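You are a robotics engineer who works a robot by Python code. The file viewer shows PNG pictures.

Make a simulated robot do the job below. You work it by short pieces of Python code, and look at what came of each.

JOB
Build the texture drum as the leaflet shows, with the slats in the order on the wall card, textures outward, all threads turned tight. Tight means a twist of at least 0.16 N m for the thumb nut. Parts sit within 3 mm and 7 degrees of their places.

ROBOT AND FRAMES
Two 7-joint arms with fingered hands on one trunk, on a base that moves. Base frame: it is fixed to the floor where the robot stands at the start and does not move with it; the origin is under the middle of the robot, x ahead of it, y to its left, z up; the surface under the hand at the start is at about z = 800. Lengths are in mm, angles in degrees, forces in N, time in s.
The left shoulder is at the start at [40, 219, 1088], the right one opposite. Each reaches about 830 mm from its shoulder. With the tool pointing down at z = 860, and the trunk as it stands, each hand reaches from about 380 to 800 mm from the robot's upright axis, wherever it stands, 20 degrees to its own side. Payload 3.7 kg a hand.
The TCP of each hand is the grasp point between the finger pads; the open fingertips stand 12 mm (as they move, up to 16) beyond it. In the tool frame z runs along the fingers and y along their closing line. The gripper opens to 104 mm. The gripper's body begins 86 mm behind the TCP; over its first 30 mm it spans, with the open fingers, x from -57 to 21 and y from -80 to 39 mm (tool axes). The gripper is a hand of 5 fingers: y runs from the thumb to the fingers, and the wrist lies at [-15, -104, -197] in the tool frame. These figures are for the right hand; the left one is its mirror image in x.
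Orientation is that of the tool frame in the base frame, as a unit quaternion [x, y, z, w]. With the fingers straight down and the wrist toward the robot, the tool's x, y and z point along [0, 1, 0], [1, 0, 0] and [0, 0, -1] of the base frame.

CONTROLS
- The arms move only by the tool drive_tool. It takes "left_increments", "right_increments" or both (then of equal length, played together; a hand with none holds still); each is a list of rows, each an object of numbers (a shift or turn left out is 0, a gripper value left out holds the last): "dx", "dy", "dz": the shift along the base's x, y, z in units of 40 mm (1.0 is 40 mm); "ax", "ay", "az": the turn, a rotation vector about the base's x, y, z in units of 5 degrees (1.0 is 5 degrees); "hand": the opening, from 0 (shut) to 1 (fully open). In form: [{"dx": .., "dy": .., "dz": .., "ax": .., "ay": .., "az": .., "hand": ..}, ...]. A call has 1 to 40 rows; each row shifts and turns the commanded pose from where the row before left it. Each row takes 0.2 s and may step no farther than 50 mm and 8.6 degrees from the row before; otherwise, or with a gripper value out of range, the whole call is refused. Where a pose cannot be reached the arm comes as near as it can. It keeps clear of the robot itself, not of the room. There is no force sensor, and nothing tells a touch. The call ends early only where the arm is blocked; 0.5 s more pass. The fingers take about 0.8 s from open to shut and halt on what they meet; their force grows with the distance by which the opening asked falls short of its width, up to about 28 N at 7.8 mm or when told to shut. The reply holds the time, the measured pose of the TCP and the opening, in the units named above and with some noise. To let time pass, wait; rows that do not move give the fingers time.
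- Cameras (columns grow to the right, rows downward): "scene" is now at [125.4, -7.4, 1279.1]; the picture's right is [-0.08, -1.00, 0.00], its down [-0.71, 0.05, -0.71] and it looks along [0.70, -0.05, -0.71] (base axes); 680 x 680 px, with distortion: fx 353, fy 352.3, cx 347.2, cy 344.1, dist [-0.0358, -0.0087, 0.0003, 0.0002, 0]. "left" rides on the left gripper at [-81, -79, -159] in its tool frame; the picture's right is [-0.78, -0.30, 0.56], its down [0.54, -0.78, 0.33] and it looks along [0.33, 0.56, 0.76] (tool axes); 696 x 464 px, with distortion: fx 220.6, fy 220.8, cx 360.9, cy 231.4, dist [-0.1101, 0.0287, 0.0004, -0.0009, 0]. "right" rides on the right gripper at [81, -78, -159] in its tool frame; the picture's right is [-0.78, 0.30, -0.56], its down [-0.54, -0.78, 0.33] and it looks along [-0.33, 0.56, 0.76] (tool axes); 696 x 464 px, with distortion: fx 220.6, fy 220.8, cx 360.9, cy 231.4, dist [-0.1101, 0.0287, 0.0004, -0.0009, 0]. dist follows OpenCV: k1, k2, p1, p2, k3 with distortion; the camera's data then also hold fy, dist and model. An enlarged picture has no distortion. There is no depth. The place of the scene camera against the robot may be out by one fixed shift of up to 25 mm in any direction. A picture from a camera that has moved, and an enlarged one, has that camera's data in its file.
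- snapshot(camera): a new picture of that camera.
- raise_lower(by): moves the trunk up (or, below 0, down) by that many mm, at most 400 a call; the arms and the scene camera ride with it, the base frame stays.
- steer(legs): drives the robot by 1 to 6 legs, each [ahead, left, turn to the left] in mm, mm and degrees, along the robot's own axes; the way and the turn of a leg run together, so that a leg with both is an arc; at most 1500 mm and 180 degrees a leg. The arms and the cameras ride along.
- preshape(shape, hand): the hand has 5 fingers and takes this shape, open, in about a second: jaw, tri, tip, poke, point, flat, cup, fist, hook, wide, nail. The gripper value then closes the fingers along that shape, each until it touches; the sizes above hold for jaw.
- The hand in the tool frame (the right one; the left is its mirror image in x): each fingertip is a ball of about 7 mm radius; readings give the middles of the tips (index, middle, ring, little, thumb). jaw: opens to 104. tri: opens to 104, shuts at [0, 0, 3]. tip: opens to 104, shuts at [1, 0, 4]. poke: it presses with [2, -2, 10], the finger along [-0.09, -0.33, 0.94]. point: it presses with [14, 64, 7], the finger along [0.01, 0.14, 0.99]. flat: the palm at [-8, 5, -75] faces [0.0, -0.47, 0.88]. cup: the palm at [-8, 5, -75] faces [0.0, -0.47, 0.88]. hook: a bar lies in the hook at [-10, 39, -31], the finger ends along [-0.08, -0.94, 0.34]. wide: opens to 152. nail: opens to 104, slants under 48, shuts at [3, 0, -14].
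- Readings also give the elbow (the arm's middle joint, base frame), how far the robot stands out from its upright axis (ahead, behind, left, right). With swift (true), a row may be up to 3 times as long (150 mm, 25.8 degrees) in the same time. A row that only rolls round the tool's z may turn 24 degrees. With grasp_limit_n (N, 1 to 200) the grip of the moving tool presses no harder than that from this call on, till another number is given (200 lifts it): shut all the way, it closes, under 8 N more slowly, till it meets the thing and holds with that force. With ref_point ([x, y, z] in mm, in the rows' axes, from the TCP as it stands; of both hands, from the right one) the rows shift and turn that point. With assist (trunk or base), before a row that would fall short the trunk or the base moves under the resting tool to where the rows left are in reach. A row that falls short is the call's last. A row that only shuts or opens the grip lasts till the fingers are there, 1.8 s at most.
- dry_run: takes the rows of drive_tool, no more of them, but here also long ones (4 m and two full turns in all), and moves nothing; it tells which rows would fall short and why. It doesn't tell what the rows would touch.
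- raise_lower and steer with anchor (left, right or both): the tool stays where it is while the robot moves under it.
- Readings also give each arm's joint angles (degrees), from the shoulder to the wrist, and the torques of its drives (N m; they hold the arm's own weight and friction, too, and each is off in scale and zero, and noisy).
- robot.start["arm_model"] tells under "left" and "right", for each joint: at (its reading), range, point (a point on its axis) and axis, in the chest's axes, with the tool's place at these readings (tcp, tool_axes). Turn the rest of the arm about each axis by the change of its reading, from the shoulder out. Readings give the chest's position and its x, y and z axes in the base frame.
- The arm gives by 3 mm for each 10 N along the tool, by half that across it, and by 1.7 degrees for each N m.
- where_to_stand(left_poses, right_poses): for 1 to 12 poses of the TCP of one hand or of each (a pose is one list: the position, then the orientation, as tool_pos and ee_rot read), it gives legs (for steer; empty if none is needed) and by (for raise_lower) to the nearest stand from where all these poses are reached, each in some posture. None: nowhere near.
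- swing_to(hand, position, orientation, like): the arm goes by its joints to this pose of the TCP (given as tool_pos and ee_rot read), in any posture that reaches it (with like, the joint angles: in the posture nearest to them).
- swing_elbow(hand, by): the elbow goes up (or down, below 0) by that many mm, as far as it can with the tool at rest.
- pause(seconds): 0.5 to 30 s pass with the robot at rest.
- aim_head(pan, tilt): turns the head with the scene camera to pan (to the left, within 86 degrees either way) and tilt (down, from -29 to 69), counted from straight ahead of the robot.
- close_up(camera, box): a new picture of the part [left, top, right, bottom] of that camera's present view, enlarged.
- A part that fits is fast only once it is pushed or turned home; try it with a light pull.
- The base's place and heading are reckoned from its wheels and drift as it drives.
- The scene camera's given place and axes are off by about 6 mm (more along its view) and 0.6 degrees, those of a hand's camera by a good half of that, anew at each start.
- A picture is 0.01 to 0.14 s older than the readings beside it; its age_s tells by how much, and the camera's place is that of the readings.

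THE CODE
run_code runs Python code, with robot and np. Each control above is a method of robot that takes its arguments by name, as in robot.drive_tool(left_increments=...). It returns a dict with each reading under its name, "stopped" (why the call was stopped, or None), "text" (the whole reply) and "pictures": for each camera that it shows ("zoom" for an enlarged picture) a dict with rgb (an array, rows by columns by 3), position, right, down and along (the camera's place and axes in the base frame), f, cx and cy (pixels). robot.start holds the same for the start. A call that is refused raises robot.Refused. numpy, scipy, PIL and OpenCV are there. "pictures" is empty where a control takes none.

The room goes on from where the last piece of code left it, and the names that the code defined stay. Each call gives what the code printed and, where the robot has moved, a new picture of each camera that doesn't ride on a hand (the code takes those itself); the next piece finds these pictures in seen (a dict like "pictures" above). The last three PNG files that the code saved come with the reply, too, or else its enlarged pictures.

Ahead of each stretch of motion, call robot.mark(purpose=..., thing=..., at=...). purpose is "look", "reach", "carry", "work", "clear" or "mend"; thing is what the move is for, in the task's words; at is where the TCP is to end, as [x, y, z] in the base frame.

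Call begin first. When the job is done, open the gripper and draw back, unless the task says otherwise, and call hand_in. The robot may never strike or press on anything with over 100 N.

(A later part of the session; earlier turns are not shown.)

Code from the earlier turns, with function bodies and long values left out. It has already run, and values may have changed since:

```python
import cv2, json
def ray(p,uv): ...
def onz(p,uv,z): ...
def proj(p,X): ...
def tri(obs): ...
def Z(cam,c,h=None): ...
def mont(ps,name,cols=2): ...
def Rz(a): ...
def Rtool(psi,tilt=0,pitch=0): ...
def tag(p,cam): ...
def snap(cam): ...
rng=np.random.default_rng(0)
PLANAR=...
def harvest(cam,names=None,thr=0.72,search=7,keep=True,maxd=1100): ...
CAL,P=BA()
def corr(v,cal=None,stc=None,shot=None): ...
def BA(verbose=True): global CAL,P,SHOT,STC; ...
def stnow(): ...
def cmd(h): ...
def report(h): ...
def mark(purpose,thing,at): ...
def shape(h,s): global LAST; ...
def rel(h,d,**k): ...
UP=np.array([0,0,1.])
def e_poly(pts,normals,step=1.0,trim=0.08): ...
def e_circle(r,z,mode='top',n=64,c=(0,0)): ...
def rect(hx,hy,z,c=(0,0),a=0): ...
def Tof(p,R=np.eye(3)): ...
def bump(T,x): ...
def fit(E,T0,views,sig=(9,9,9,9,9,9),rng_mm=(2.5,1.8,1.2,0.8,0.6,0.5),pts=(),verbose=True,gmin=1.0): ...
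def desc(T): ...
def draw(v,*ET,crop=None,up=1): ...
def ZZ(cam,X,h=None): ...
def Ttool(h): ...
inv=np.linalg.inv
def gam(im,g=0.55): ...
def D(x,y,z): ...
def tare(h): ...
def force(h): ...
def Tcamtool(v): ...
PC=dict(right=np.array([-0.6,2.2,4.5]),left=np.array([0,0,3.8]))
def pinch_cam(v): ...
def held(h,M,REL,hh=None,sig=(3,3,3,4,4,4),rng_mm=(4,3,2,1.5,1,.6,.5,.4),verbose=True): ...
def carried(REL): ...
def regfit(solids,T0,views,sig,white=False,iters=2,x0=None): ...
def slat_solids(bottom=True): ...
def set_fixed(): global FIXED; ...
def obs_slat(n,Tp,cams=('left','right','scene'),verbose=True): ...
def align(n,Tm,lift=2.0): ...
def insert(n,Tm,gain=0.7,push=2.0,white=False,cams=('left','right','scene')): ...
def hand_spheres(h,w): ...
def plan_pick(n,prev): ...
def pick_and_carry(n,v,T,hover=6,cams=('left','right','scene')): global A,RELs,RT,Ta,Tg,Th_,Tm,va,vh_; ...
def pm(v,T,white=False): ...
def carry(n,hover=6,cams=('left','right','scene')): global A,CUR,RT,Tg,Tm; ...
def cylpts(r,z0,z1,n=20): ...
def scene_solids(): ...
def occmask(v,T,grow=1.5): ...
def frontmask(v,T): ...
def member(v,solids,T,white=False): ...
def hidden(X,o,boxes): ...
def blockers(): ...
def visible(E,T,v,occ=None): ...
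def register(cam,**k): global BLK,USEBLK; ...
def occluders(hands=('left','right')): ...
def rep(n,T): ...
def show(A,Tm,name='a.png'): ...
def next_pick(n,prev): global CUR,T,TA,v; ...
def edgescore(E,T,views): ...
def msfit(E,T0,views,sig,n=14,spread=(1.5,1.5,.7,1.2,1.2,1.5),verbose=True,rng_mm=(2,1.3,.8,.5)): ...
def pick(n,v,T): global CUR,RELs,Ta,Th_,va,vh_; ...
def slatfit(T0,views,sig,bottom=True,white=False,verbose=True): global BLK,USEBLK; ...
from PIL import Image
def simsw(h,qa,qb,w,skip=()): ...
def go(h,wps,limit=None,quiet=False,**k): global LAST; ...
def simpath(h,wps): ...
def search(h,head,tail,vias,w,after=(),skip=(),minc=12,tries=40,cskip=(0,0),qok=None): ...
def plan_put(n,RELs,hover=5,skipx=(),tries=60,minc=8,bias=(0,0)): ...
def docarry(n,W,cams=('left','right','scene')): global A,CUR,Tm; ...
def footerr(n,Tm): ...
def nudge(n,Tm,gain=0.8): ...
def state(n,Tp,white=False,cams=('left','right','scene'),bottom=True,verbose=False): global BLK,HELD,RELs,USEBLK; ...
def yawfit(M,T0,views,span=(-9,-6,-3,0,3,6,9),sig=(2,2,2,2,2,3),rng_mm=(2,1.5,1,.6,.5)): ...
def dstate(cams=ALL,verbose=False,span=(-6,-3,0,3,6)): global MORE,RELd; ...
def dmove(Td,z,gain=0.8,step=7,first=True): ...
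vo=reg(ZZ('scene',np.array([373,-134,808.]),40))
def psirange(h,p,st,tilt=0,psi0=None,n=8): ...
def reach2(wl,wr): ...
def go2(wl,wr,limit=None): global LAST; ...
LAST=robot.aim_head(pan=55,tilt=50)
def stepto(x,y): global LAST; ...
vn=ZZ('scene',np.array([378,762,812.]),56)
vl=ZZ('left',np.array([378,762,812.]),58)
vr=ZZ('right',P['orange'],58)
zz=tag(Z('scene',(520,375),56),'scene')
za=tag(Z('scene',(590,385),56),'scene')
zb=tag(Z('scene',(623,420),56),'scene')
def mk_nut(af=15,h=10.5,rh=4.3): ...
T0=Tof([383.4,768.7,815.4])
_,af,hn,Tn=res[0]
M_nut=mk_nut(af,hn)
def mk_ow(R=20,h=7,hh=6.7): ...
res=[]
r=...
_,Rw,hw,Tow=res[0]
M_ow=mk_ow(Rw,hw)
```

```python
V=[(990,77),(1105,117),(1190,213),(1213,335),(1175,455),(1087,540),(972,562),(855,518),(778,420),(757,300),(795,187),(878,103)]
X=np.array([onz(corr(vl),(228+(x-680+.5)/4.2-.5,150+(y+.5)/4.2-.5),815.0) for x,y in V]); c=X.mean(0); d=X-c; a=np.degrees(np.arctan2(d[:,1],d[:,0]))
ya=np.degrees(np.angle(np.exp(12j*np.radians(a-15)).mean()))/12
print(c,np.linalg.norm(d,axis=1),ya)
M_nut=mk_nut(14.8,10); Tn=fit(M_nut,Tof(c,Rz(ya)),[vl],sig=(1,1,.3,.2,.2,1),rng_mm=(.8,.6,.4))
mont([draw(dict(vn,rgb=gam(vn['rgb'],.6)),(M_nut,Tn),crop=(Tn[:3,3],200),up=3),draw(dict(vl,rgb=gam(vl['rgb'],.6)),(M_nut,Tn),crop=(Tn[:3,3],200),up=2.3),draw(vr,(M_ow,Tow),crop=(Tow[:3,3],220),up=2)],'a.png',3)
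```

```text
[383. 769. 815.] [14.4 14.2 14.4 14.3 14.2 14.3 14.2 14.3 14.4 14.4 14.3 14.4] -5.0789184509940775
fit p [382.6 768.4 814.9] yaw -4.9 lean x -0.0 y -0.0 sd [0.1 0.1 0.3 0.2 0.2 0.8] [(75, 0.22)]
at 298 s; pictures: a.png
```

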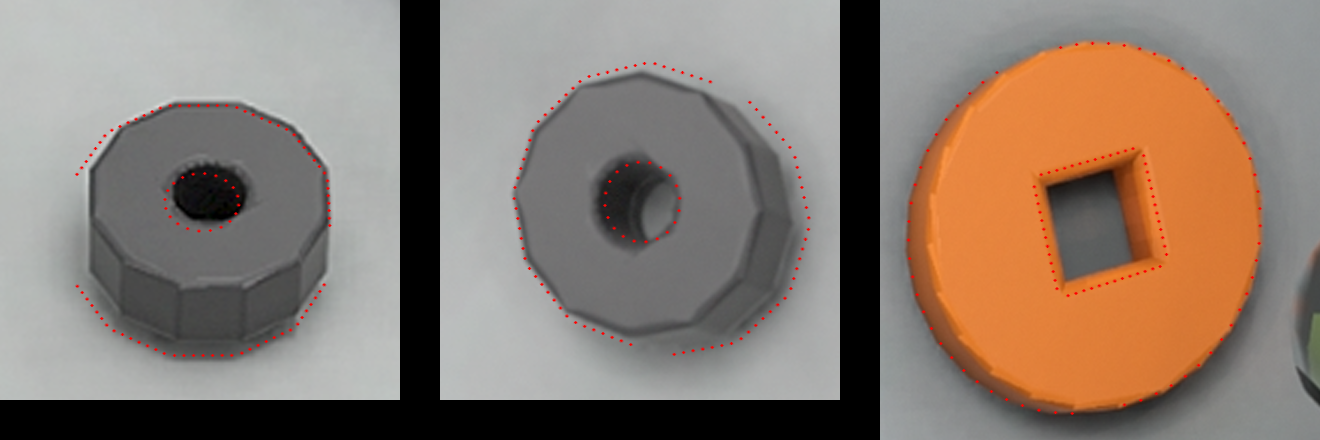

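```python
M_nut=mk_nut(14.0,9,4.6); Tn=fit(M_nut,Tof(c,Rz(ya)),[vl],sig=(1,1,.3,.2,.2,1),rng_mm=(.8,.6,.4))
mark('reach','orange washer',[372.7,-133.6,790])
shape('right','nail')
Rr=Rtool(12); Rl=Rtool(-5)
dl=Tn[:3,3]+[0,0,17]-pinch_cam(vl)
Tct=Tcamtool(vr); pcn=np.array([PC['right'][0]+2.7,PC['right'][1],-12.]); dr=Tow[:3,3]+[0,0,22]-(Tct[:3,:3]@pcn+Tct[:3,3])
wl=[dict(p=cmd('left')[0]+dl*[1,1,.8],R=Rl,n=4),dict(p=cmd('left')[0]+dl,w=41,n=2)]; wr=[dict(p=cmd('right')[0]+dr*[1,1,.7],R=Rr,w=48,n=4),dict(p=cmd('right')[0]+dr,n=2)]
t=reach2(wl,wr); print(dl,dr,t)
if 'short' not in t:
    go2(wl,wr); print(LAST['right_fingertips'])
    vl=ZZ('left',Tn[:3,3],80); vr=ZZ('right',Tow[:3,3],95)
    Tn=fit(M_nut,Tn,[vl],sig=(3,3,.5,.3,.3,1.5),rng_mm=(3,2,1,.6,.4)); Tow=fit(M_ow,Tow,[vr],sig=(3,3,.7,.3,.3,2),rng_mm=(3,2,1,.6,.4))
    mont([draw(dict(vl,rgb=gam(vl['rgb'],.6)),(M_nut,Tn)),draw(dict(vr,rgb=gam(vr['rgb'],.7)),(M_ow,Tow))],'a.png',2)
```

```text
fit p [383.2 769.  815. ] yaw -5.2 lean x -0.0 y 0.0 sd [0.1 0.1 0.3 0.2 0.2 0.7] [(100, 0.07)]
[  10.8    0.8 -127.5] [ -4.5 -13.1 -97.3] every row is in reach
left fingertips at the last pose, as now bent (base frame): [[407.0, 769.0, 833.0], [376.0, 781.0, 884.0], [374.0, 797.0, 893.0], [374.0, 808.0, 899.0], [349.0, 774.0, 834.0]]
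right fingertips at the last pose, as now bent (base frame): [[425.0, -121.0, 816.0], [367.0, -143.0, 865.0], [367.0, -159.0, 874.0], [368.0, -170.0, 880.0], [311.0, -145.0, 816.0]]
left at [384.6 766.7 838.7] psi,tilt,pitch [-5.1  0.1  0.2] off cmd [ 2.9 -1.9  1.9] [ 0.1  0.2 -0.1] w 40.0 tips [-0.5, 26.8, 4.7] [0.0, -28.9, 3.1] q [90.3, 92.9, -130.6, 109.4, 42.9, -19.6, 43.6] z 1231.6
right at [ 373.  -135.7  818.4] psi,tilt,pitch [12.3  0.2  0.1] off cmd [ 2.  -0.4 -0.6] [0.1 0.2 0.3] w 48.4 tips [0.6, 31.0, -13.4] [0.5, -31.7, -13.8] q [67.4, 91.4, -112.4, 103.4, 62.9, -9.8, 18.2] z 1231.6
[[0.6, 31.0, -13.4], [-9.3, -4.0, -47.2], [-25.1, -7.3, -54.6], [-37.6, -9.0, -61.8], [0.5, -31.7, -13.8]]
fit p [383.7 769.  815. ] yaw -5.0 lean x -0.0 y -0.0 sd [0.2 0.2 0.3 0.3 0.3 0.9] [(99, 0.08)]
fit p [ 372.1 -132.8  807.6] yaw -39.0 lean x 0.1 y -0.1 sd [0.3 0.2 0.5 0.3 0.3 1.1] [(91, 0.16)]
at 301 s; pictures: scene, a.png
```

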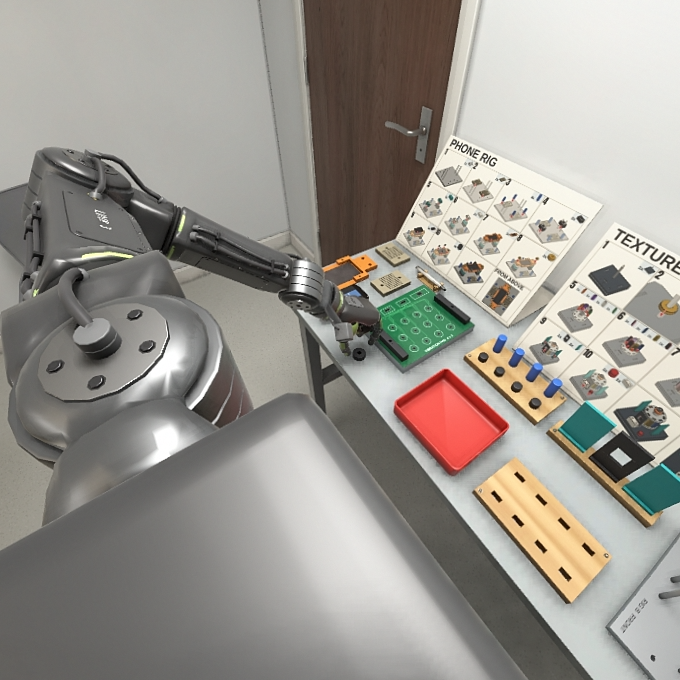

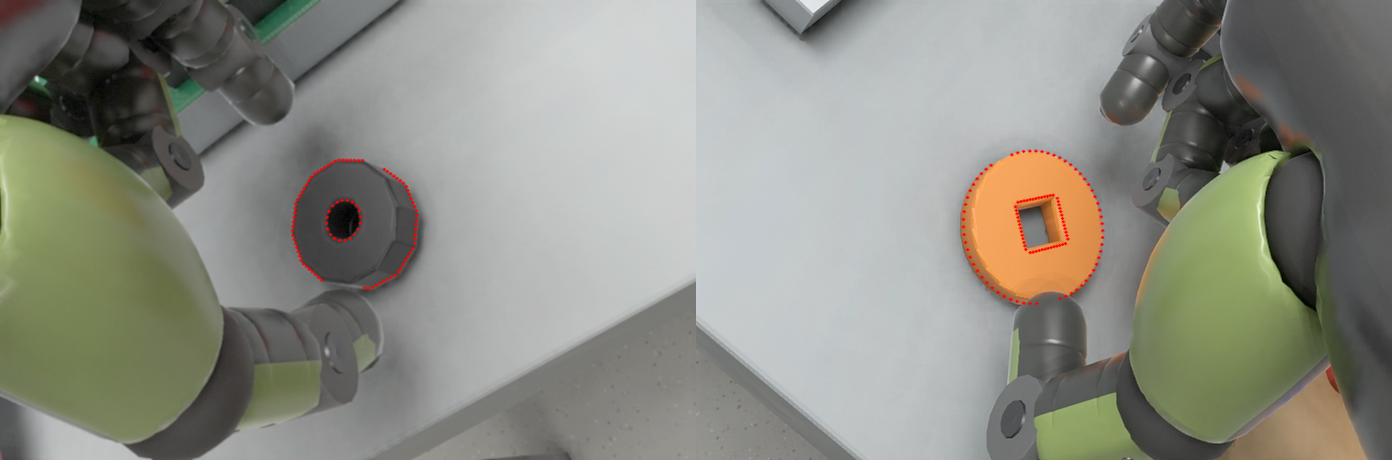

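```python
def tipsim(v,h,up=2.0,crop=None):
    Tct=Tcamtool(v); f=np.array(LAST[h+'_fingertips'])[[0,4]]+(PC[h]-[0,0,3.8]); X=f@Tct[:3,:3].T+Tct[:3,3]; vc=corr(v)
    im=cv2.resize(gam(v['rgb'],.6),None,fx=up,fy=up,interpolation=cv2.INTER_CUBIC)
    for x in X:
        u=(proj(vc,x)+.5)*up; r=vc['f']*7/np.linalg.norm(x-vc['position'])*up; cv2.circle(im,(int(u[0]),int(u[1])),int(r),(255,0,0),1)
    return im,X
vr2=ZZ('right',Tow[:3,3]+[0,0,18],72)
im,X=tipsim(vr2,'right',1.6); print(X,X.mean(0),Tow[:3,3]); Image.fromarray(im).save('a.png')
```

```text
[[ 403.8 -127.6  830.4]
 [ 342.6 -141.1  830.7]] [ 373.2 -134.3  830.5] [ 372.1 -132.8  807.6]
at 301 s; pictures: a.png
```

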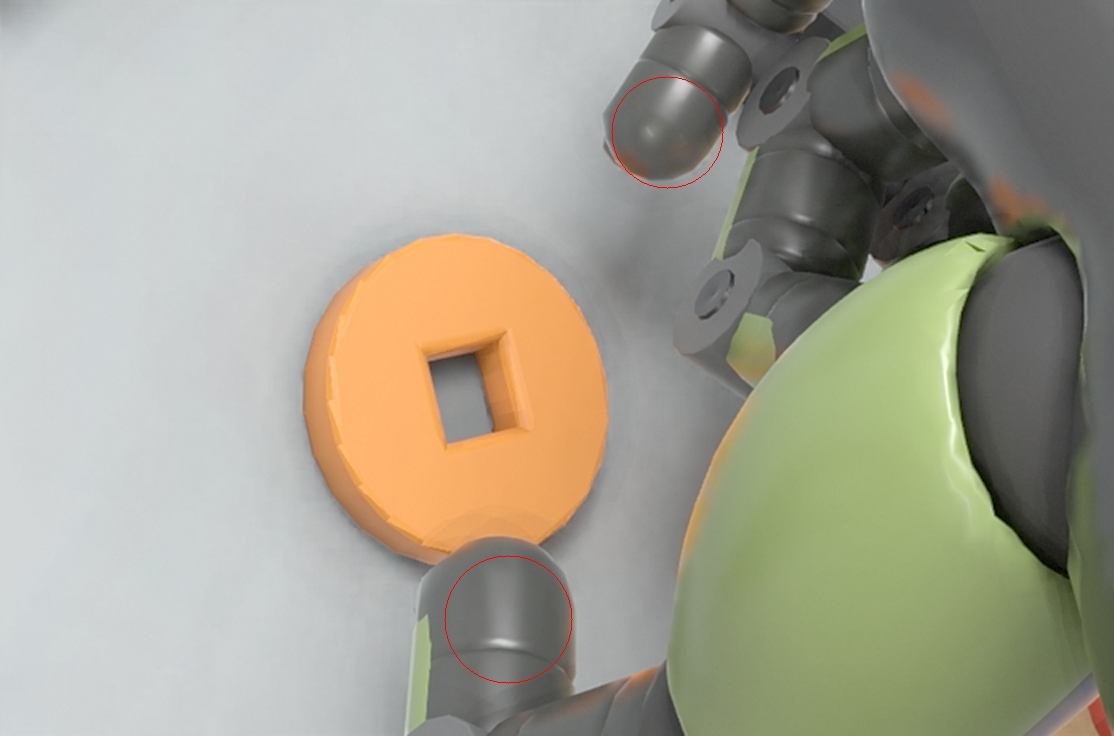

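```python
PN=np.array([1.5,3.0,-12.9])
def pn_cam(v): T=Tcamtool(v); return T[:3,:3]@PN+T[:3,3]
dl=Tn[:3,3]+[0,0,-1]-pinch_cam(vl); dr=Tow[:3,3]+[0,0,8.5]-pn_cam(vr); print(dl,dr)
go2([rel('left',dl*[1,1,.5],n=2),rel('left',dl,n=2)],[rel('right',dr*[1,1,.5],n=2),rel('right',dr,n=2)])
vl=ZZ('left',Tn[:3,3],80); vr=ZZ('right',Tow[:3,3],105)
Tn=fit(M_nut,Tn,[vl],sig=(3,3,.5,.3,.3,1.5),rng_mm=(3,2,1,.6,.4)); Tow=fit(M_ow,Tow,[vr],sig=(3,3,.7,.3,.3,2),rng_mm=(3,2,1,.6,.4))
print(Tn[:3,3]-pinch_cam(vl),Tow[:3,3]-pn_cam(vr))
mont([draw(dict(vl,rgb=gam(vl['rgb'],.6)),(M_nut,Tn)),draw(dict(vr,rgb=gam(vr['rgb'],.7)),(M_ow,Tow))],'a.png',2)
```

```text
[ -0.7   1.4 -19.3] [ -1.9  -0.2 -14.4]
left at [383.4 769.2 817.2] psi,tilt,pitch [-5.   0.1  0.2] off cmd [ 2.4 -0.8 -0.3] [0.1 0.2 0. ] w 40.0 tips [-0.5, 26.8, 4.7] [0.0, -28.9, 3.1] q [88.5, 89.7, -133.4, 106.5, 32.0, -16.1, 55.8] z 1231.6
right at [ 370.5 -135.6  802.4] psi,tilt,pitch [12.3  0.2  0.1] off cmd [ 1.4 -0.1 -2.2] [0.1 0.2 0.3] w 48.2 tips [0.9, 30.9, -14.0] [0.5, -31.7, -13.8] q [65.9, 89.8, -113.8, 101.6, 54.5, -7.1, 26.7] z 1231.6
fit p [383.5 769.2 815.6] yaw -5.1 lean x -0.1 y -0.1 sd [0.2 0.2 0.3 0.3 0.3 0.9] [(101, 0.11)]
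fit p [ 371.7 -132.4  809.1] yaw -39.4 lean x -0.1 y 0.0 sd [0.2 0.2 0.4 0.3 0.3 1.4] [(86, 0.13)]
[-0.5 -0.6  1.6] [ 0.1  1.6 -6.6]
at 302 s; pictures: scene, a.png
```

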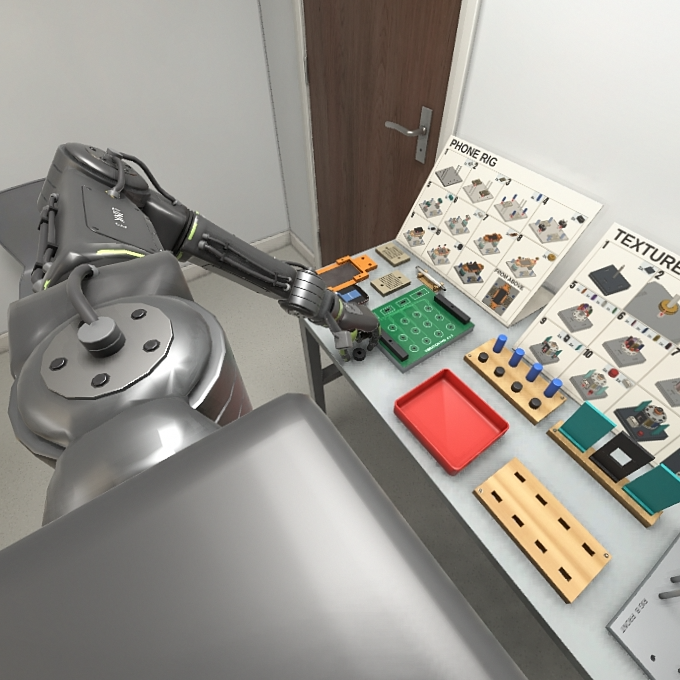

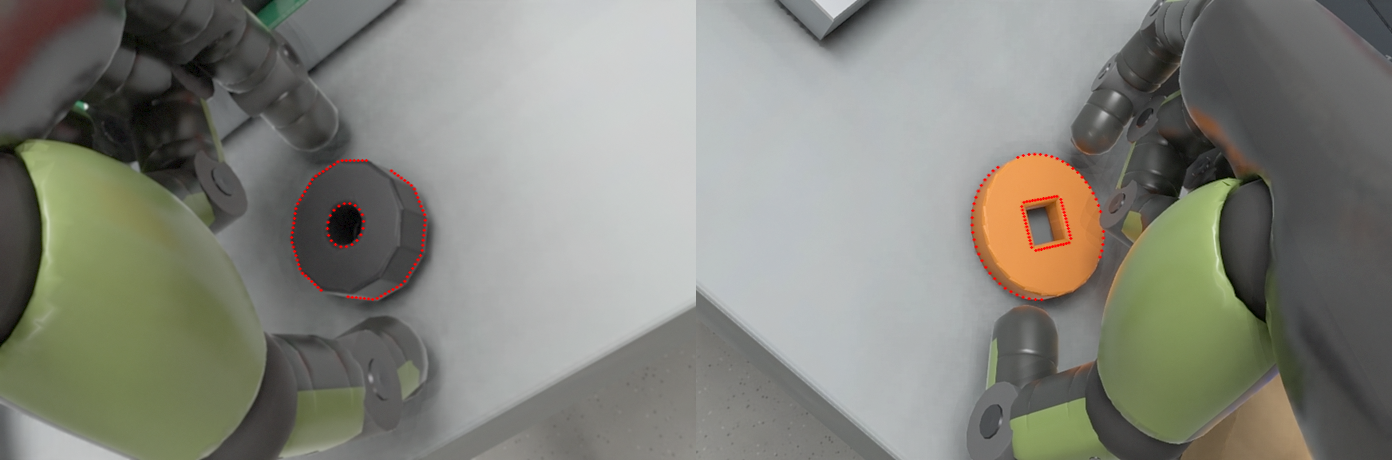

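```python
tare('right'); tare('left')
go2([rel('left',[-0.5,-0.6,-2.3],w=36,n=3)],[rel('right',[0.1,1.3,-7],n=3)]); print(force('right'),force('left'),LAST['right_fingertips'])
vr=ZZ('right',Tow[:3,3],105); Tow=fit(M_ow,Tow,[vr],sig=(3,3,.7,.3,.3,2),rng_mm=(3,2,1,.6,.4)); print(Tow[:3,3]-pn_cam(vr))
mont([draw(dict(vr,rgb=gam(vr['rgb'],.7)),(M_ow,Tow),up=1.3)],'a.png',1)
```

```text
left at [382.6 767.8 815.5] psi,tilt,pitch [-5.   0.1  0.2] off cmd [ 2.1 -1.6  0.3] [0.1 0.2 0. ] w 34.4 tips [-0.5, 24.9, 4.0] [0.2, -25.8, 3.3] q [88.1, 89.6, -133.5, 106.6, 29.9, -16.0, 57.9] z 1231.6
right at [ 370.5 -136.3  797.6] psi,tilt,pitch [12.3  0.2  0.1] off cmd [ 1.3 -2.1 -0. ] [0.1 0.2 0.3] w 48.2 tips [0.9, 30.9, -14.0] [0.5, -31.7, -13.8] q [64.6, 88.7, -113.6, 100.7, 47.8, -6.2, 33.6] z 1231.6
[ 0.2  0.5 -0.4] [-1.7 -0.1  2.8] [[0.9, 30.9, -14.0], [-9.3, -4.0, -47.2], [-25.1, -7.3, -54.6], [-37.6, -9.0, -61.8], [0.5, -31.7, -13.8]]
fit p [ 371.3 -132.1  809.3] yaw -39.7 lean x -0.2 y 0.1 sd [0.2 0.2 0.4 0.3 0.3 1.4] [(81, 0.13)]
[-1.   1.2  0.9]
at 303 s; pictures: scene, a.png
```

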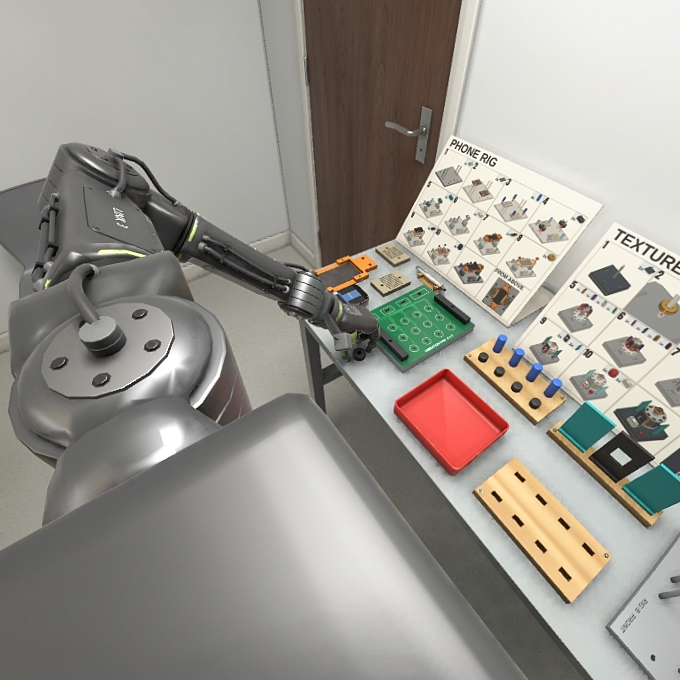

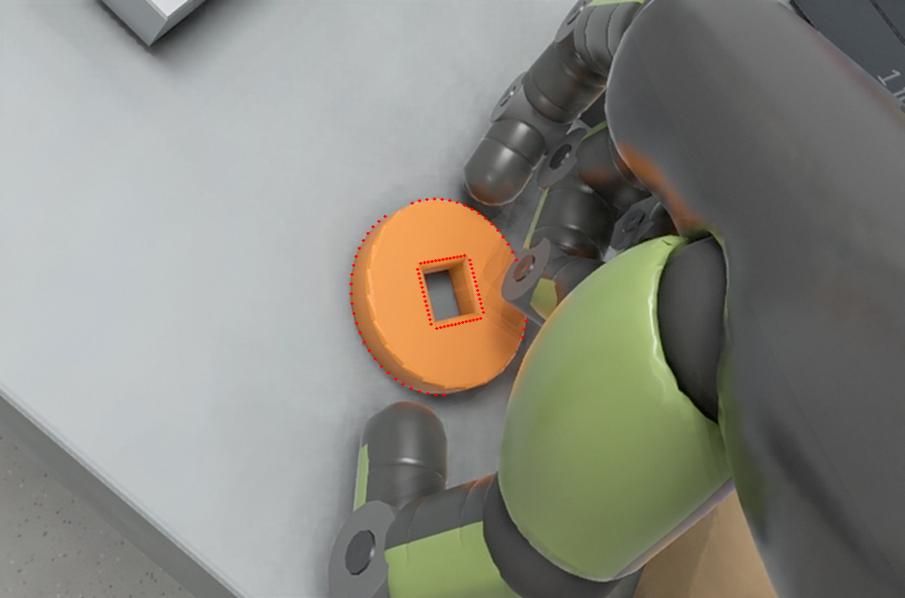

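```python
go('right',[rel('right',[-0.8,1.3,-3],n=2)]); print(force('right'),LAST['right_fingertips'])
vr=ZZ('right',Tow[:3,3],105); Tow=fit(M_ow,Tow,[vr],sig=(3,3,.7,.3,.3,2),rng_mm=(3,2,1,.6,.4)); print(Tow[:3,3]-pn_cam(vr))
mont([draw(dict(vr,rgb=gam(vr['rgb'],.7)),(M_ow,Tow),up=1.3)],'a.png',1)
```

```text
right at [ 368.8 -133.8  795.3] psi,tilt,pitch [12.2  0.3  0.1] off cmd [ 0.4 -0.9  0.7] [0.2 0.1 0.2] w 48.2 tips [0.9, 30.9, -14.0] [0.5, -31.7, -13.8] q [63.1, 88.4, -112.7, 100.6, 42.2, -6.0, 39.2] z 1231.6
[-0.1  0.4  2.6] [[0.9, 30.9, -14.0], [-9.3, -4.0, -47.2], [-25.1, -7.3, -54.6], [-37.6, -9.0, -61.8], [0.5, -31.7, -13.8]]
fit p [ 370.7 -132.1  809.8] yaw -40.0 lean x -0.3 y 0.2 sd [0.3 0.2 0.4 0.3 0.3 1.2] [(78, 0.1)]
[ 0.  -0.   3.1]
at 304 s; pictures: scene, a.png
```

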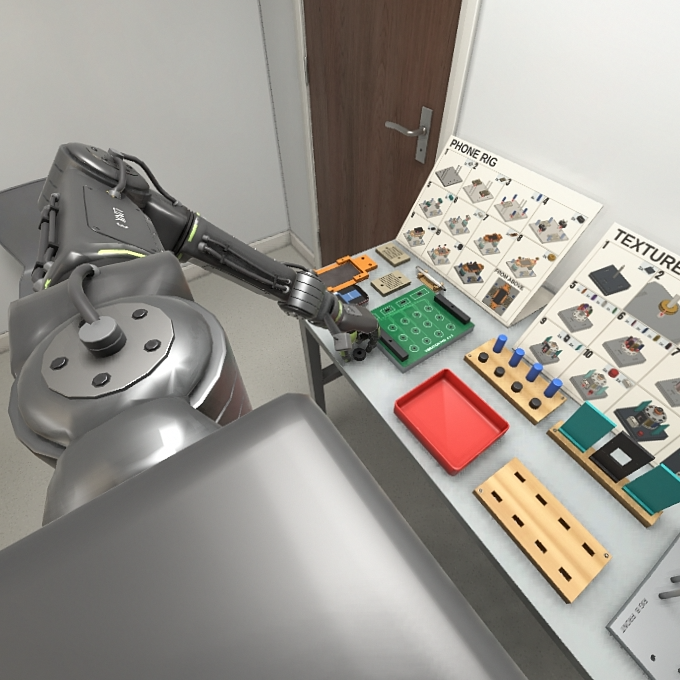

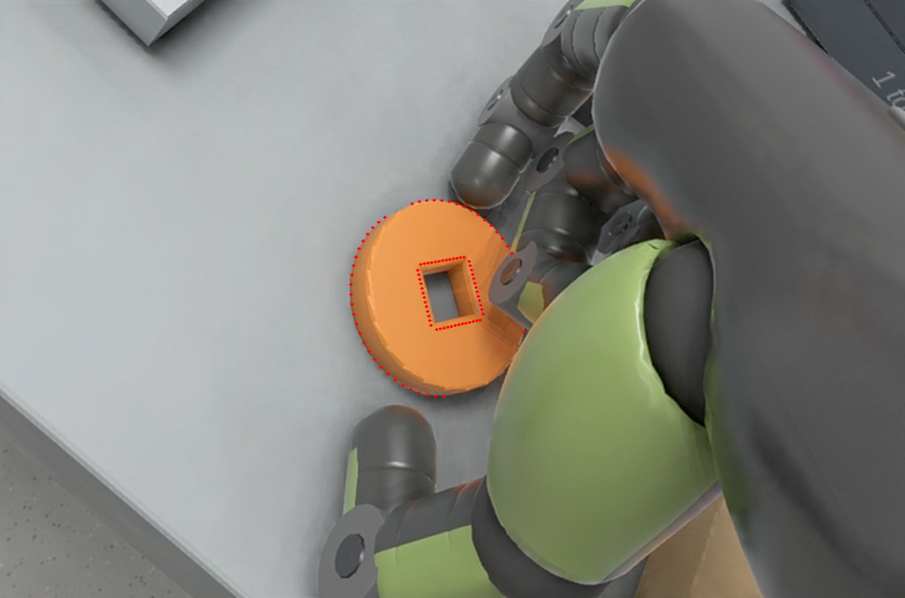

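```python
Tct=Tcamtool(vr); vc=corr(vr); Ti=inv(Tct)
o=(Ti@np.r_[vc['position'],1])[:3]
for uv in ((511,271),(489,296),(505,312),(535,300)):
    d=Ti[:3,:3]@ray(vc,(uv[0]/1.3,uv[1]/1.3))[0]
    print(uv,[ (o+d*(x-o[0])/d[0]).round(1).tolist() for x in (0,-2,-4,-6)])
print((Ti@Tow)[:3,3])
Image.new('RGB',(8,8)).save('a.png')
```

```text
(511, 271) [[0.0, 4.1, -33.9], [-2.0, 6.1, -30.7], [-4.0, 8.1, -27.5], [-6.0, 10.1, -24.2]]
(489, 296) [[0.0, -0.2, -28.8], [-2.0, 1.7, -25.4], [-4.0, 3.6, -22.1], [-6.0, 5.5, -18.7]]
(505, 312) [[0.0, -5.2, -35.9], [-2.0, -3.5, -32.7], [-4.0, -1.7, -29.5], [-6.0, 0.1, -26.4]]
(535, 300) [[0.0, -4.7, -44.3], [-2.0, -2.9, -41.3], [-4.0, -1.1, -38.4], [-6.0, 0.7, -35.4]]
[  1.5   3.  -16. ]
at 304 s; pictures: a.png
```

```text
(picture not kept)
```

```python
go('right',[rel('right',[0.3,-1.4,0],n=1),dict(w=0)],limit=6)
vl=ZZ('left',Tn[:3,3],80); Tn=fit(M_nut,Tn,[vl],sig=(3,3,.5,.3,.3,1.5),rng_mm=(3,2,1,.6,.4)); print('nut - pinch',Tn[:3,3]-pinch_cam(vl))
mark('reach','thumb nut',cmd('left')[0]); go('left',[dict(w=0)],limit=12)
RELo=inv(Tcamtool(vr))@Tow; RELn=inv(Tcamtool(vl))@Tn
mark('carry','orange washer and thumb nut',D(0,0,107))
go2([rel('left',[0,0,16],step=8)],[rel('right',[0,0,16],step=8)])
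vr,Th,RELo2=held('right',M_ow,RELo,105,sig=(3,3,3,5,5,4)); vl,Th2,RELn2=held('left',M_nut,RELn,80,sig=(3,3,2,4,4,4))
print(RELo[:3,3],RELo2[:3,3],RELn[:3,3],RELn2[:3,3])
mont([draw(dict(vl,rgb=gam(vl['rgb'],.6)),(M_nut,Th2)),draw(dict(vr,rgb=gam(vr['rgb'],.7)),(M_ow,Th))],'a.png',2)
```

```text
right at [ 370.6 -135.2  794.3] psi,tilt,pitch [12.3  0.3  0.1] off cmd [ 1.9 -0.9 -0.3] [0.2 0.1 0.3] w 37.5 tips [2.1, 25.4, -14.7] [2.4, -26.8, -15.5] q [63.3, 88.3, -112.9, 100.4, 43.2, -5.8, 38.3] z 1231.6
fit p [382.8 767.6 815.7] yaw -5.1 lean x -0.2 y -0.1 sd [0.2 0.2 0.4 0.3 0.3 1. ] [(95, 0.18)]
nut - pinch [ 0.1 -0.8  5.6]
left at [382.5 768.1 815.5] psi,tilt,pitch [-5.   0.1  0.2] off cmd [ 2.  -1.3  0.3] [0.1 0.2 0. ] w 21.0 tips [-0.9, 18.4, 4.2] [-1.1, -20.3, 3.6] q [88.1, 89.6, -133.5, 106.6, 29.9, -16.0, 57.9] z 1231.6
left at [382.1 768.7 831.3] psi,tilt,pitch [-5.1  0.1  0.3] off cmd [ 1.6 -0.7  0.1] [ 0.2  0.3 -0.1] w 21.0 tips [-0.9, 18.4, 4.2] [-1.1, -20.3, 3.6] q [89.0, 92.3, -130.7, 108.7, 39.9, -18.4, 46.7] z 1231.6
right at [ 370.2 -134.3  809.1] psi,tilt,pitch [12.2  0.3  0.1] off cmd [ 1.5 -0.  -1.5] [0.2 0.1 0.2] w 34.5 tips [2.2, 23.7, -14.1] [2.3, -25.8, -14.9] q [65.3, 90.5, -112.1, 102.7, 56.7, -8.2, 24.4] z 1231.6
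fit p [ 375.  -134.4  819.6] yaw -41.7 lean x 9.1 y -2.2 sd [0.7 0.4 1.1 1.3 1.2 1.3] [(57, 0.11)]
fit p [380.6 768.8 832.3] yaw -6.3 lean x -1.7 y 0.9 sd [0.4 0.3 0.8 1.1 1.2 1.4] [(77, 0.06)]
[  1.5   3.  -16. ] [ -0.3   4.3 -10.4] [-0.5  1.1 -1.5] [-0.3 -0.6 -1.2]
at 307 s; pictures: scene, a.png
```

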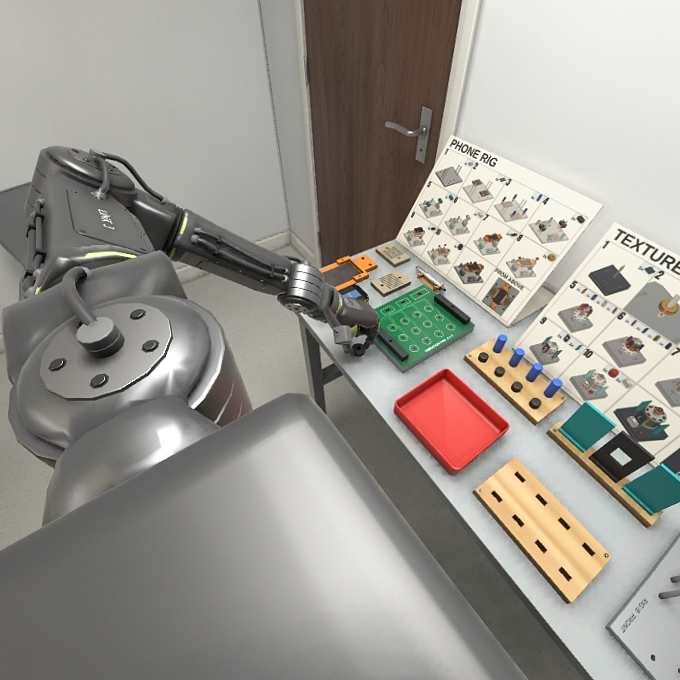

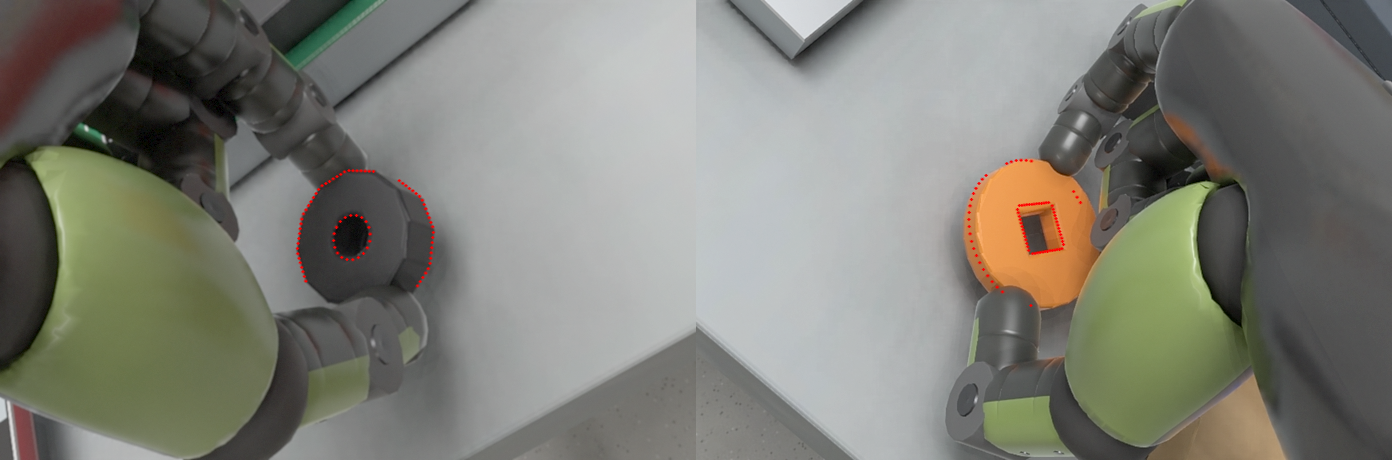

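```python
vr=ZZ('right',Th[:3,3],62)
res=[]
for dz in (-8,-4,0,4):
  for k in range(8):
    T0=bump(Tof(Tow[:3,3]+[0,0,10+dz],Tow[:3,:3]),rng.normal(size=6)*[1.5,1.5,1,5,5,2])
    T=fit(M_ow,T0,[vr],sig=(4,4,5,10,10,6),rng_mm=(3,2,1.5,1,.6,.4),verbose=False); res.append((edgescore(np.array(M_ow),T,[corr(vr)]),T))
res.sort(key=lambda r:-r[0])
for r in res[:5]: print(round(r[0]),desc(r[1]),(inv(Tcamtool(vr))@r[1])[:3,3])
Th=res[0][1]; print(LAST['right_fingertips'])
mont([gam(vr['rgb'],.7),draw(dict(vr,rgb=gam(vr['rgb'],.7)),(M_ow,Th))],'a.png',2)
```

```text
59 p [ 377.  -135.7  814.6] yaw -39.8 lean x -9.3 y -0.3 [-2.1  5.9 -5.4]
58 p [ 376.5 -135.5  815.3] yaw -40.2 lean x -9.0 y -0.5 [-1.8  5.5 -6. ]
58 p [ 371.7 -133.4  822.7] yaw -42.8 lean x -1.6 y -5.4 [  1.3   1.3 -13.5]
58 p [ 375.1 -134.9  817.5] yaw -39.2 lean x -8.1 y -3.6 [-0.9  4.2 -8.3]
56 p [ 372.1 -133.6  822.1] yaw -39.8 lean x -2.2 y -5.1 [  1.1   1.6 -12.9]
[[2.2, 23.7, -14.1], [-8.0, -3.3, -58.2], [-24.6, -5.6, -65.1], [-36.9, -5.9, -70.4], [2.3, -25.8, -14.9]]
at 307 s; pictures: a.png
```

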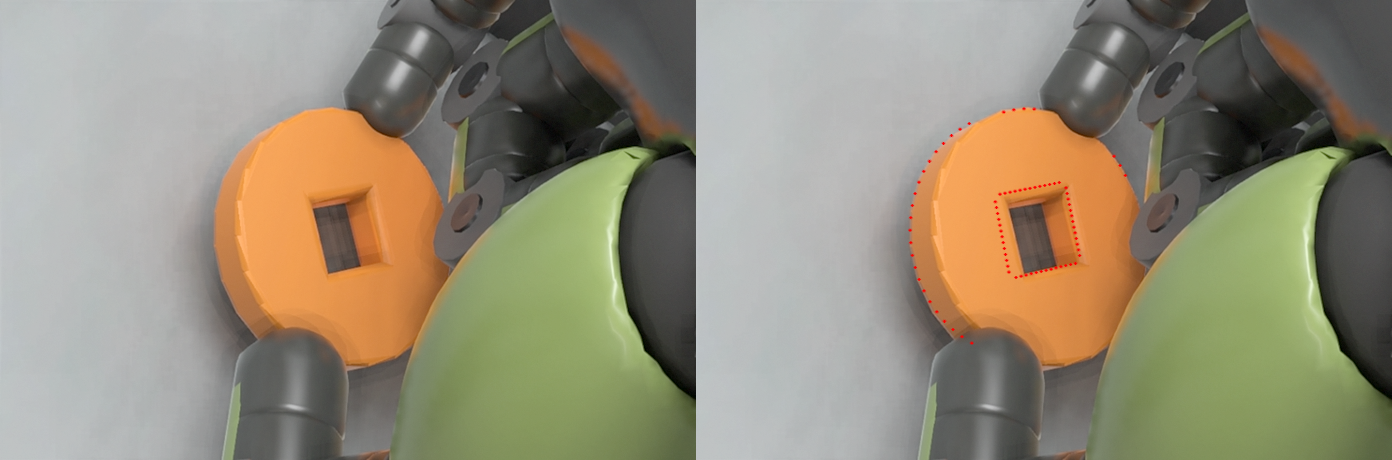

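```python
mark('look','orange washer',cmd('right')[0])
LAST=robot.aim_head(pan=-35,tilt=50)
harvest('scene',search=10); BA()
vs=ZZ('scene',Th[:3,3],56); vr=ZZ('right',Th[:3,3],62)
mont([cv2.resize(gam(vs['rgb'],.7)[220:460,220:460],None,fx=2.8,fy=2.8,interpolation=cv2.INTER_CUBIC),gam(vr['rgb'],.7)],'a.png',2); print(LAST['right_width'],LAST['right_fingertips'])
```

```text
scene 19 median shift [-1.1  1.4] spread [0.4 0.4]
BA rms 0.6 shot rms [0.1 0.2 0.2 0.  0.  0. ] tip [ 680.3 -200.7  975.1] sd [0.7 0.7 0.9]
{'scene': array([  4.1,   2.8,  -1.2,   0.1,  -0.2,   0. ,  -4. ,   3.6, -12.9]), 'left': array([ 2.9, -2.6, -1.1,  0.1, -0.2,  0.2]), 'right': array([ 2.7, -2.6, -4.3,  0.1,  0.3,  0.1])} [ 3.1 -4.5  0. ] sd [0.6 0.6 0.7 0.1 0.1 0.1 0.4 0.6 0.6 0.  0.  0.1]
34.5 [[2.2, 23.7, -14.1], [-8.0, -3.0, -59.7], [-24.4, -5.4, -66.9], [-36.5, -5.5, -70.2], [2.2, -26.3, -15.0]]
at 309 s; pictures: scene, a.png
```

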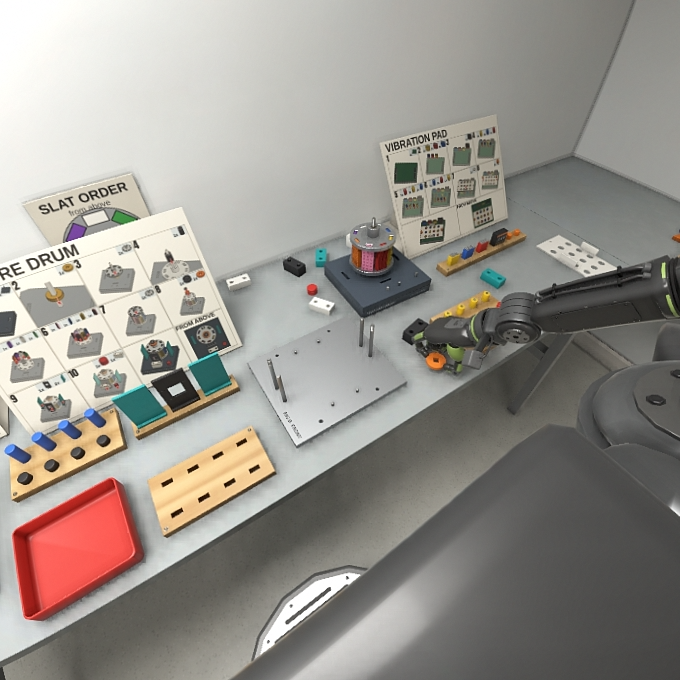

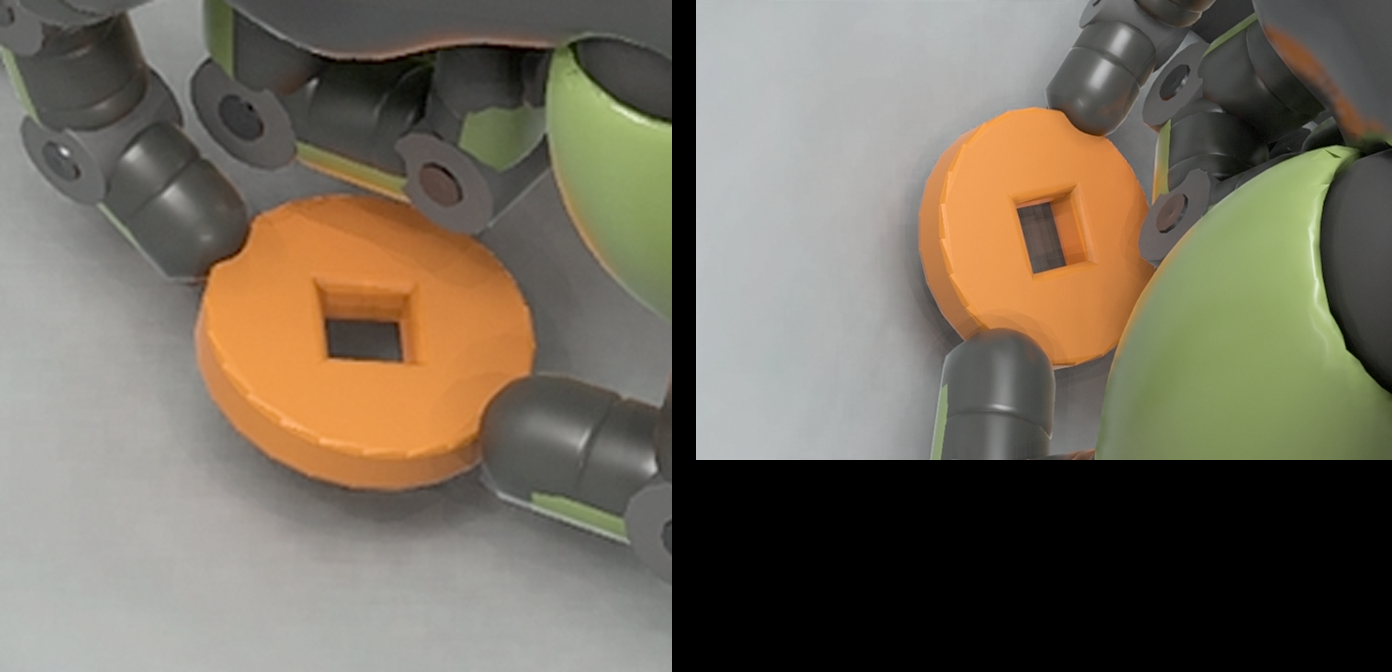

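```python
M_ow=mk_ow(20,7,6.7)+e_circle(19.3,0,'near',64)
def owfit(T0,views,n=16,sig=(4,4,5,8,8,6),spread=(1.5,1.5,2,4,4,2)):
    V=[dict(v,occ=None) for v in views]; res=[]; Mo=np.array(M_ow)
    h=V[0]['cam']
    for k in range(n):
        Ts=bump(T0,rng.normal(size=6)*np.array(spread)*(k>0))
        # leave out the rim near the two fingertips
        ty=inv(Ts)[:3,:3]@Ttool('right')[:3,1]; rim=np.linalg.norm(Mo[:,:2],axis=1)>15
        M=Mo[~(rim&(np.abs(Mo[:,:3]@ty)>18.3))]
        T=fit(M,Ts,V,sig=sig,rng_mm=(3,2,1.5,1,.6,.4),verbose=False); res.append((edgescore(M,T,[corr(v) for v in V]),T))
    res.sort(key=lambda r:-r[0]); return res
res=owfit(Tof([372,-133.5,822],Rz(-40)),[vr,vs])
for r in res[:5]: print(round(r[0]),desc(r[1]),(inv(Tcamtool(vr))@r[1])[:3,3])
Th=res[0][1]
mont([draw(dict(vs,occ=None),(M_ow,Th),crop=(Th[:3,3],230),up=2.8),draw(dict(vr,occ=None),(M_ow,Th))],'a.png',2)
```

```text
193 p [ 371.1 -133.7  825.1] yaw -43.6 lean x -0.7 y 1.0 [  1.5   0.5 -16.2]
190 p [ 371.1 -133.7  825.1] yaw -43.0 lean x -0.7 y 1.0 [  1.5   0.5 -16.2]
190 p [ 371.  -133.7  825.2] yaw -38.1 lean x -0.5 y 1.0 [  1.6   0.5 -16.2]
189 p [ 371.1 -133.7  825.1] yaw -44.2 lean x -0.7 y 1.0 [  1.5   0.5 -16.2]
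188 p [ 371.  -133.7  825.2] yaw -43.3 lean x -0.7 y 1.0 [  1.5   0.5 -16.2]
at 309 s; pictures: a.png
```

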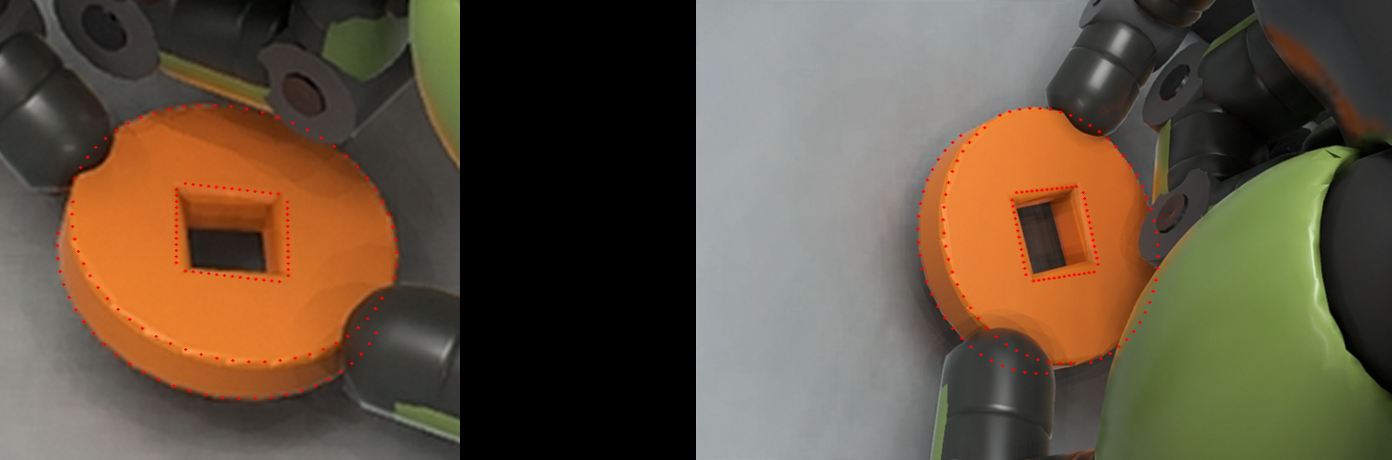

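```python
M_ow=mk_ow(20,7,6.35)+e_circle(19.3,0,'near',64)
res=owfit(Tof(Th[:3,3],Rz(-40)),[vr,vs],n=8,sig=(1,1,1,2,2,4),spread=(.3,.3,.3,.5,.5,2))
for r in res[:4]: print(round(r[0]),desc(r[1]))
Th=res[0][1]; RELo=inv(Tcamtool(vr))@Th
Ti=inv(Tcamtool(vr))
for a,b in (((440,185),(475,212)),((237,115),(478,82))):
    X,r=tri([(corr(vs),(220+(a[0]+.5)/2.8-.5,220+(a[1]+.5)/2.8-.5)),(corr(vr),b)]); print((Ti@np.r_[X,1])[:3],r)
C=[tri([(corr(vs),(220+(a[0]+.5)/2.8-.5,220+(a[1]+.5)/2.8-.5)),(corr(vr),b)]) for a,b in (((314,276),(380,184)),((420,284),(397,263)),((423,366),(328,280)),((317,360),(312,198)))]
C3=np.array([c_[0] for c_ in C]); print(C3,[c_[1] for c_ in C]); d=C3-C3.mean(0); print(np.degrees(np.angle(np.exp(4j*(np.arctan2(d[:,1],d[:,0])-np.pi/4)).mean()))/4,np.linalg.norm(d,axis=1))
Image.new('RGB',(8,8)).save('a.png')
```

```text
185 p [ 371.2 -133.8  824.9] yaw -43.1 lean x -0.5 y 1.0
185 p [ 371.1 -133.8  825. ] yaw -42.5 lean x -0.6 y 1.0
185 p [ 371.2 -133.8  824.9] yaw -43.0 lean x -0.6 y 1.1
184 p [ 371.1 -133.8  825. ] yaw -42.9 lean x -0.6 y 0.9
[  0.9  -2.6 -44.5] [0.1 0.1]
[ -1.9  25.5 -31.8] [0.3 0.3]
[[ 379.3 -132.1  826.6]
 [ 370.  -140.5  828.2]
 [ 361.4 -133.2  826.2]
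 [ 370.5 -124.7  824.5]] [array([0.1, 0.1]), array([0.3, 0.3]), array([0.5, 0.5]), array([0.3, 0.3])]
-43.92670824834112 [9.  8.1 8.9 8.1]
at 309 s; pictures: a.png
```

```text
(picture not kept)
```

```python
RELn=RELn2
if 'orange' in PLANAR: PLANAR.remove('orange')
mark('carry','orange washer and thumb nut',D(0,0,107))
wl=[rel('left',[0,0,24],step=12),rel('left',[-10,-40,135],step=28)]; wr=[rel('right',[0,0,24],step=8),rel('right',[10,40,115],step=28)]
t=reach2(wl,wr); print(t)
if 'short' not in t and go2(wl,wr):
    vr,Th,R2=held('right',M_ow,RELo,105,sig=(1,1,1.5,2,2,4),rng_mm=(1.5,1,.6,.4)); print(R2[:3,3],LAST['right_width'])
    mont([draw(dict(vr,rgb=gam(vr['rgb'],.7)),(M_ow,Th))],'a.png',1)
    if LAST['right_width']>32 and LAST['left_width']>18:
        stepto(183,-205)
        LAST=robot.aim_head(pan=0,tilt=60)
        g=harvest('scene',search=18); g2=harvest('left',search=18); BA(); print(stnow()); report('left'); report('right')
```

```text
every row is in reach
left fingertips at the last pose, as now bent (base frame): [[386.0, 730.0, 963.0], [365.0, 741.0, 1025.0], [365.0, 758.0, 1032.0], [366.0, 770.0, 1038.0], [348.0, 734.0, 964.0]]
right fingertips at the last pose, as now bent (base frame): [[399.0, -85.0, 939.0], [375.0, -101.0, 984.0], [376.0, -118.0, 991.0], [379.0, -129.0, 995.0], [350.0, -97.0, 940.0]]
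left at [371.  728.2 967.9] psi,tilt,pitch [-4.9  0.1  0.2] off cmd [ 1.6 -0.9  1.7] [0.1 0.2 0. ] w 21.0 tips [-1.2, 16.8, 3.6] [-1.1, -20.3, 3.6] q [91.9, 104.9, -106.2, 128.3, 64.1, -45.2, 27.7] z 1232.5
right at [379.1 -95.  924.9] psi,tilt,pitch [12.3  0.3  0.1] off cmd [ 0.3 -0.4 -0.7] [0.2 0.1 0.2] w 34.5 tips [2.2, 23.7, -14.1] [2.2, -26.3, -15.0] q [70.9, 100.4, -96.5, 120.2, 68.9, -30.4, 16.9] z 1232.5
fit p [379.9 -94.9 939.8] yaw -48.4 lean x -0.7 y 2.1 sd [0.4 0.2 0.8 0.9 0.8 1.7] [(79, 0.16)]
[  1.2   1.1 -15.2] 34.5
None [181.9, -210.0, -0.1]
scene 29 median shift [ -0.5 -10.5] spread [0.3 0.2]
left 16 median shift [ -0.4 -11.9] spread [0.5 0.3]
BA rms 0.59 shot rms [0.2 0.2 0.2 0.  0.  0. ] tip [ 680.3 -200.7  974.9] sd [0.7 0.6 0.9]
{'scene': array([  4.2,   2.7,  -1.2,   0.1,  -0.2,   0. ,  -4.2,   3.5, -13.1]), 'left': array([ 2.8, -2.4, -1.1,  0.2, -0.2,  0.1]), 'right': array([ 2.6, -2.4, -4.2,  0.1,  0.3,  0.1])} [3.9 6.3 0.1] sd [0.6 0.6 0.7 0.1 0.1 0.1 0.4 0.6 0.6 0.  0.  0. ]
(np.float64(185.8301020681335), np.float64(-203.78574130708984), np.float64(0.04364571227619299), 1231.9)
left at [534.8 204.1 967.5] psi,tilt,pitch [-4.8  0.1  0.2] off cmd [-0.   0.4 -0.2] [-0.1 -0.1  0. ] w 20.0 tips [-0.2, 18.1, 3.1] [-0.3, -19.0, 2.9] q [91.9, 104.8, -106.2, 128.2, 64.1, -45.1, 27.6] z 1231.9
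right at [ 542.8 -619.2  924.7] psi,tilt,pitch [12.4  0.3  0.1] off cmd [-0.   0.4  0.2] [0. 0. 0.] w 34.5 tips [1.6, 25.7, -13.3] [2.0, -25.6, -15.4] q [70.9, 100.4, -96.5, 120.1, 69.1, -30.3, 16.8] z 1231.9
at 316 s; pictures: scene, a.png
```

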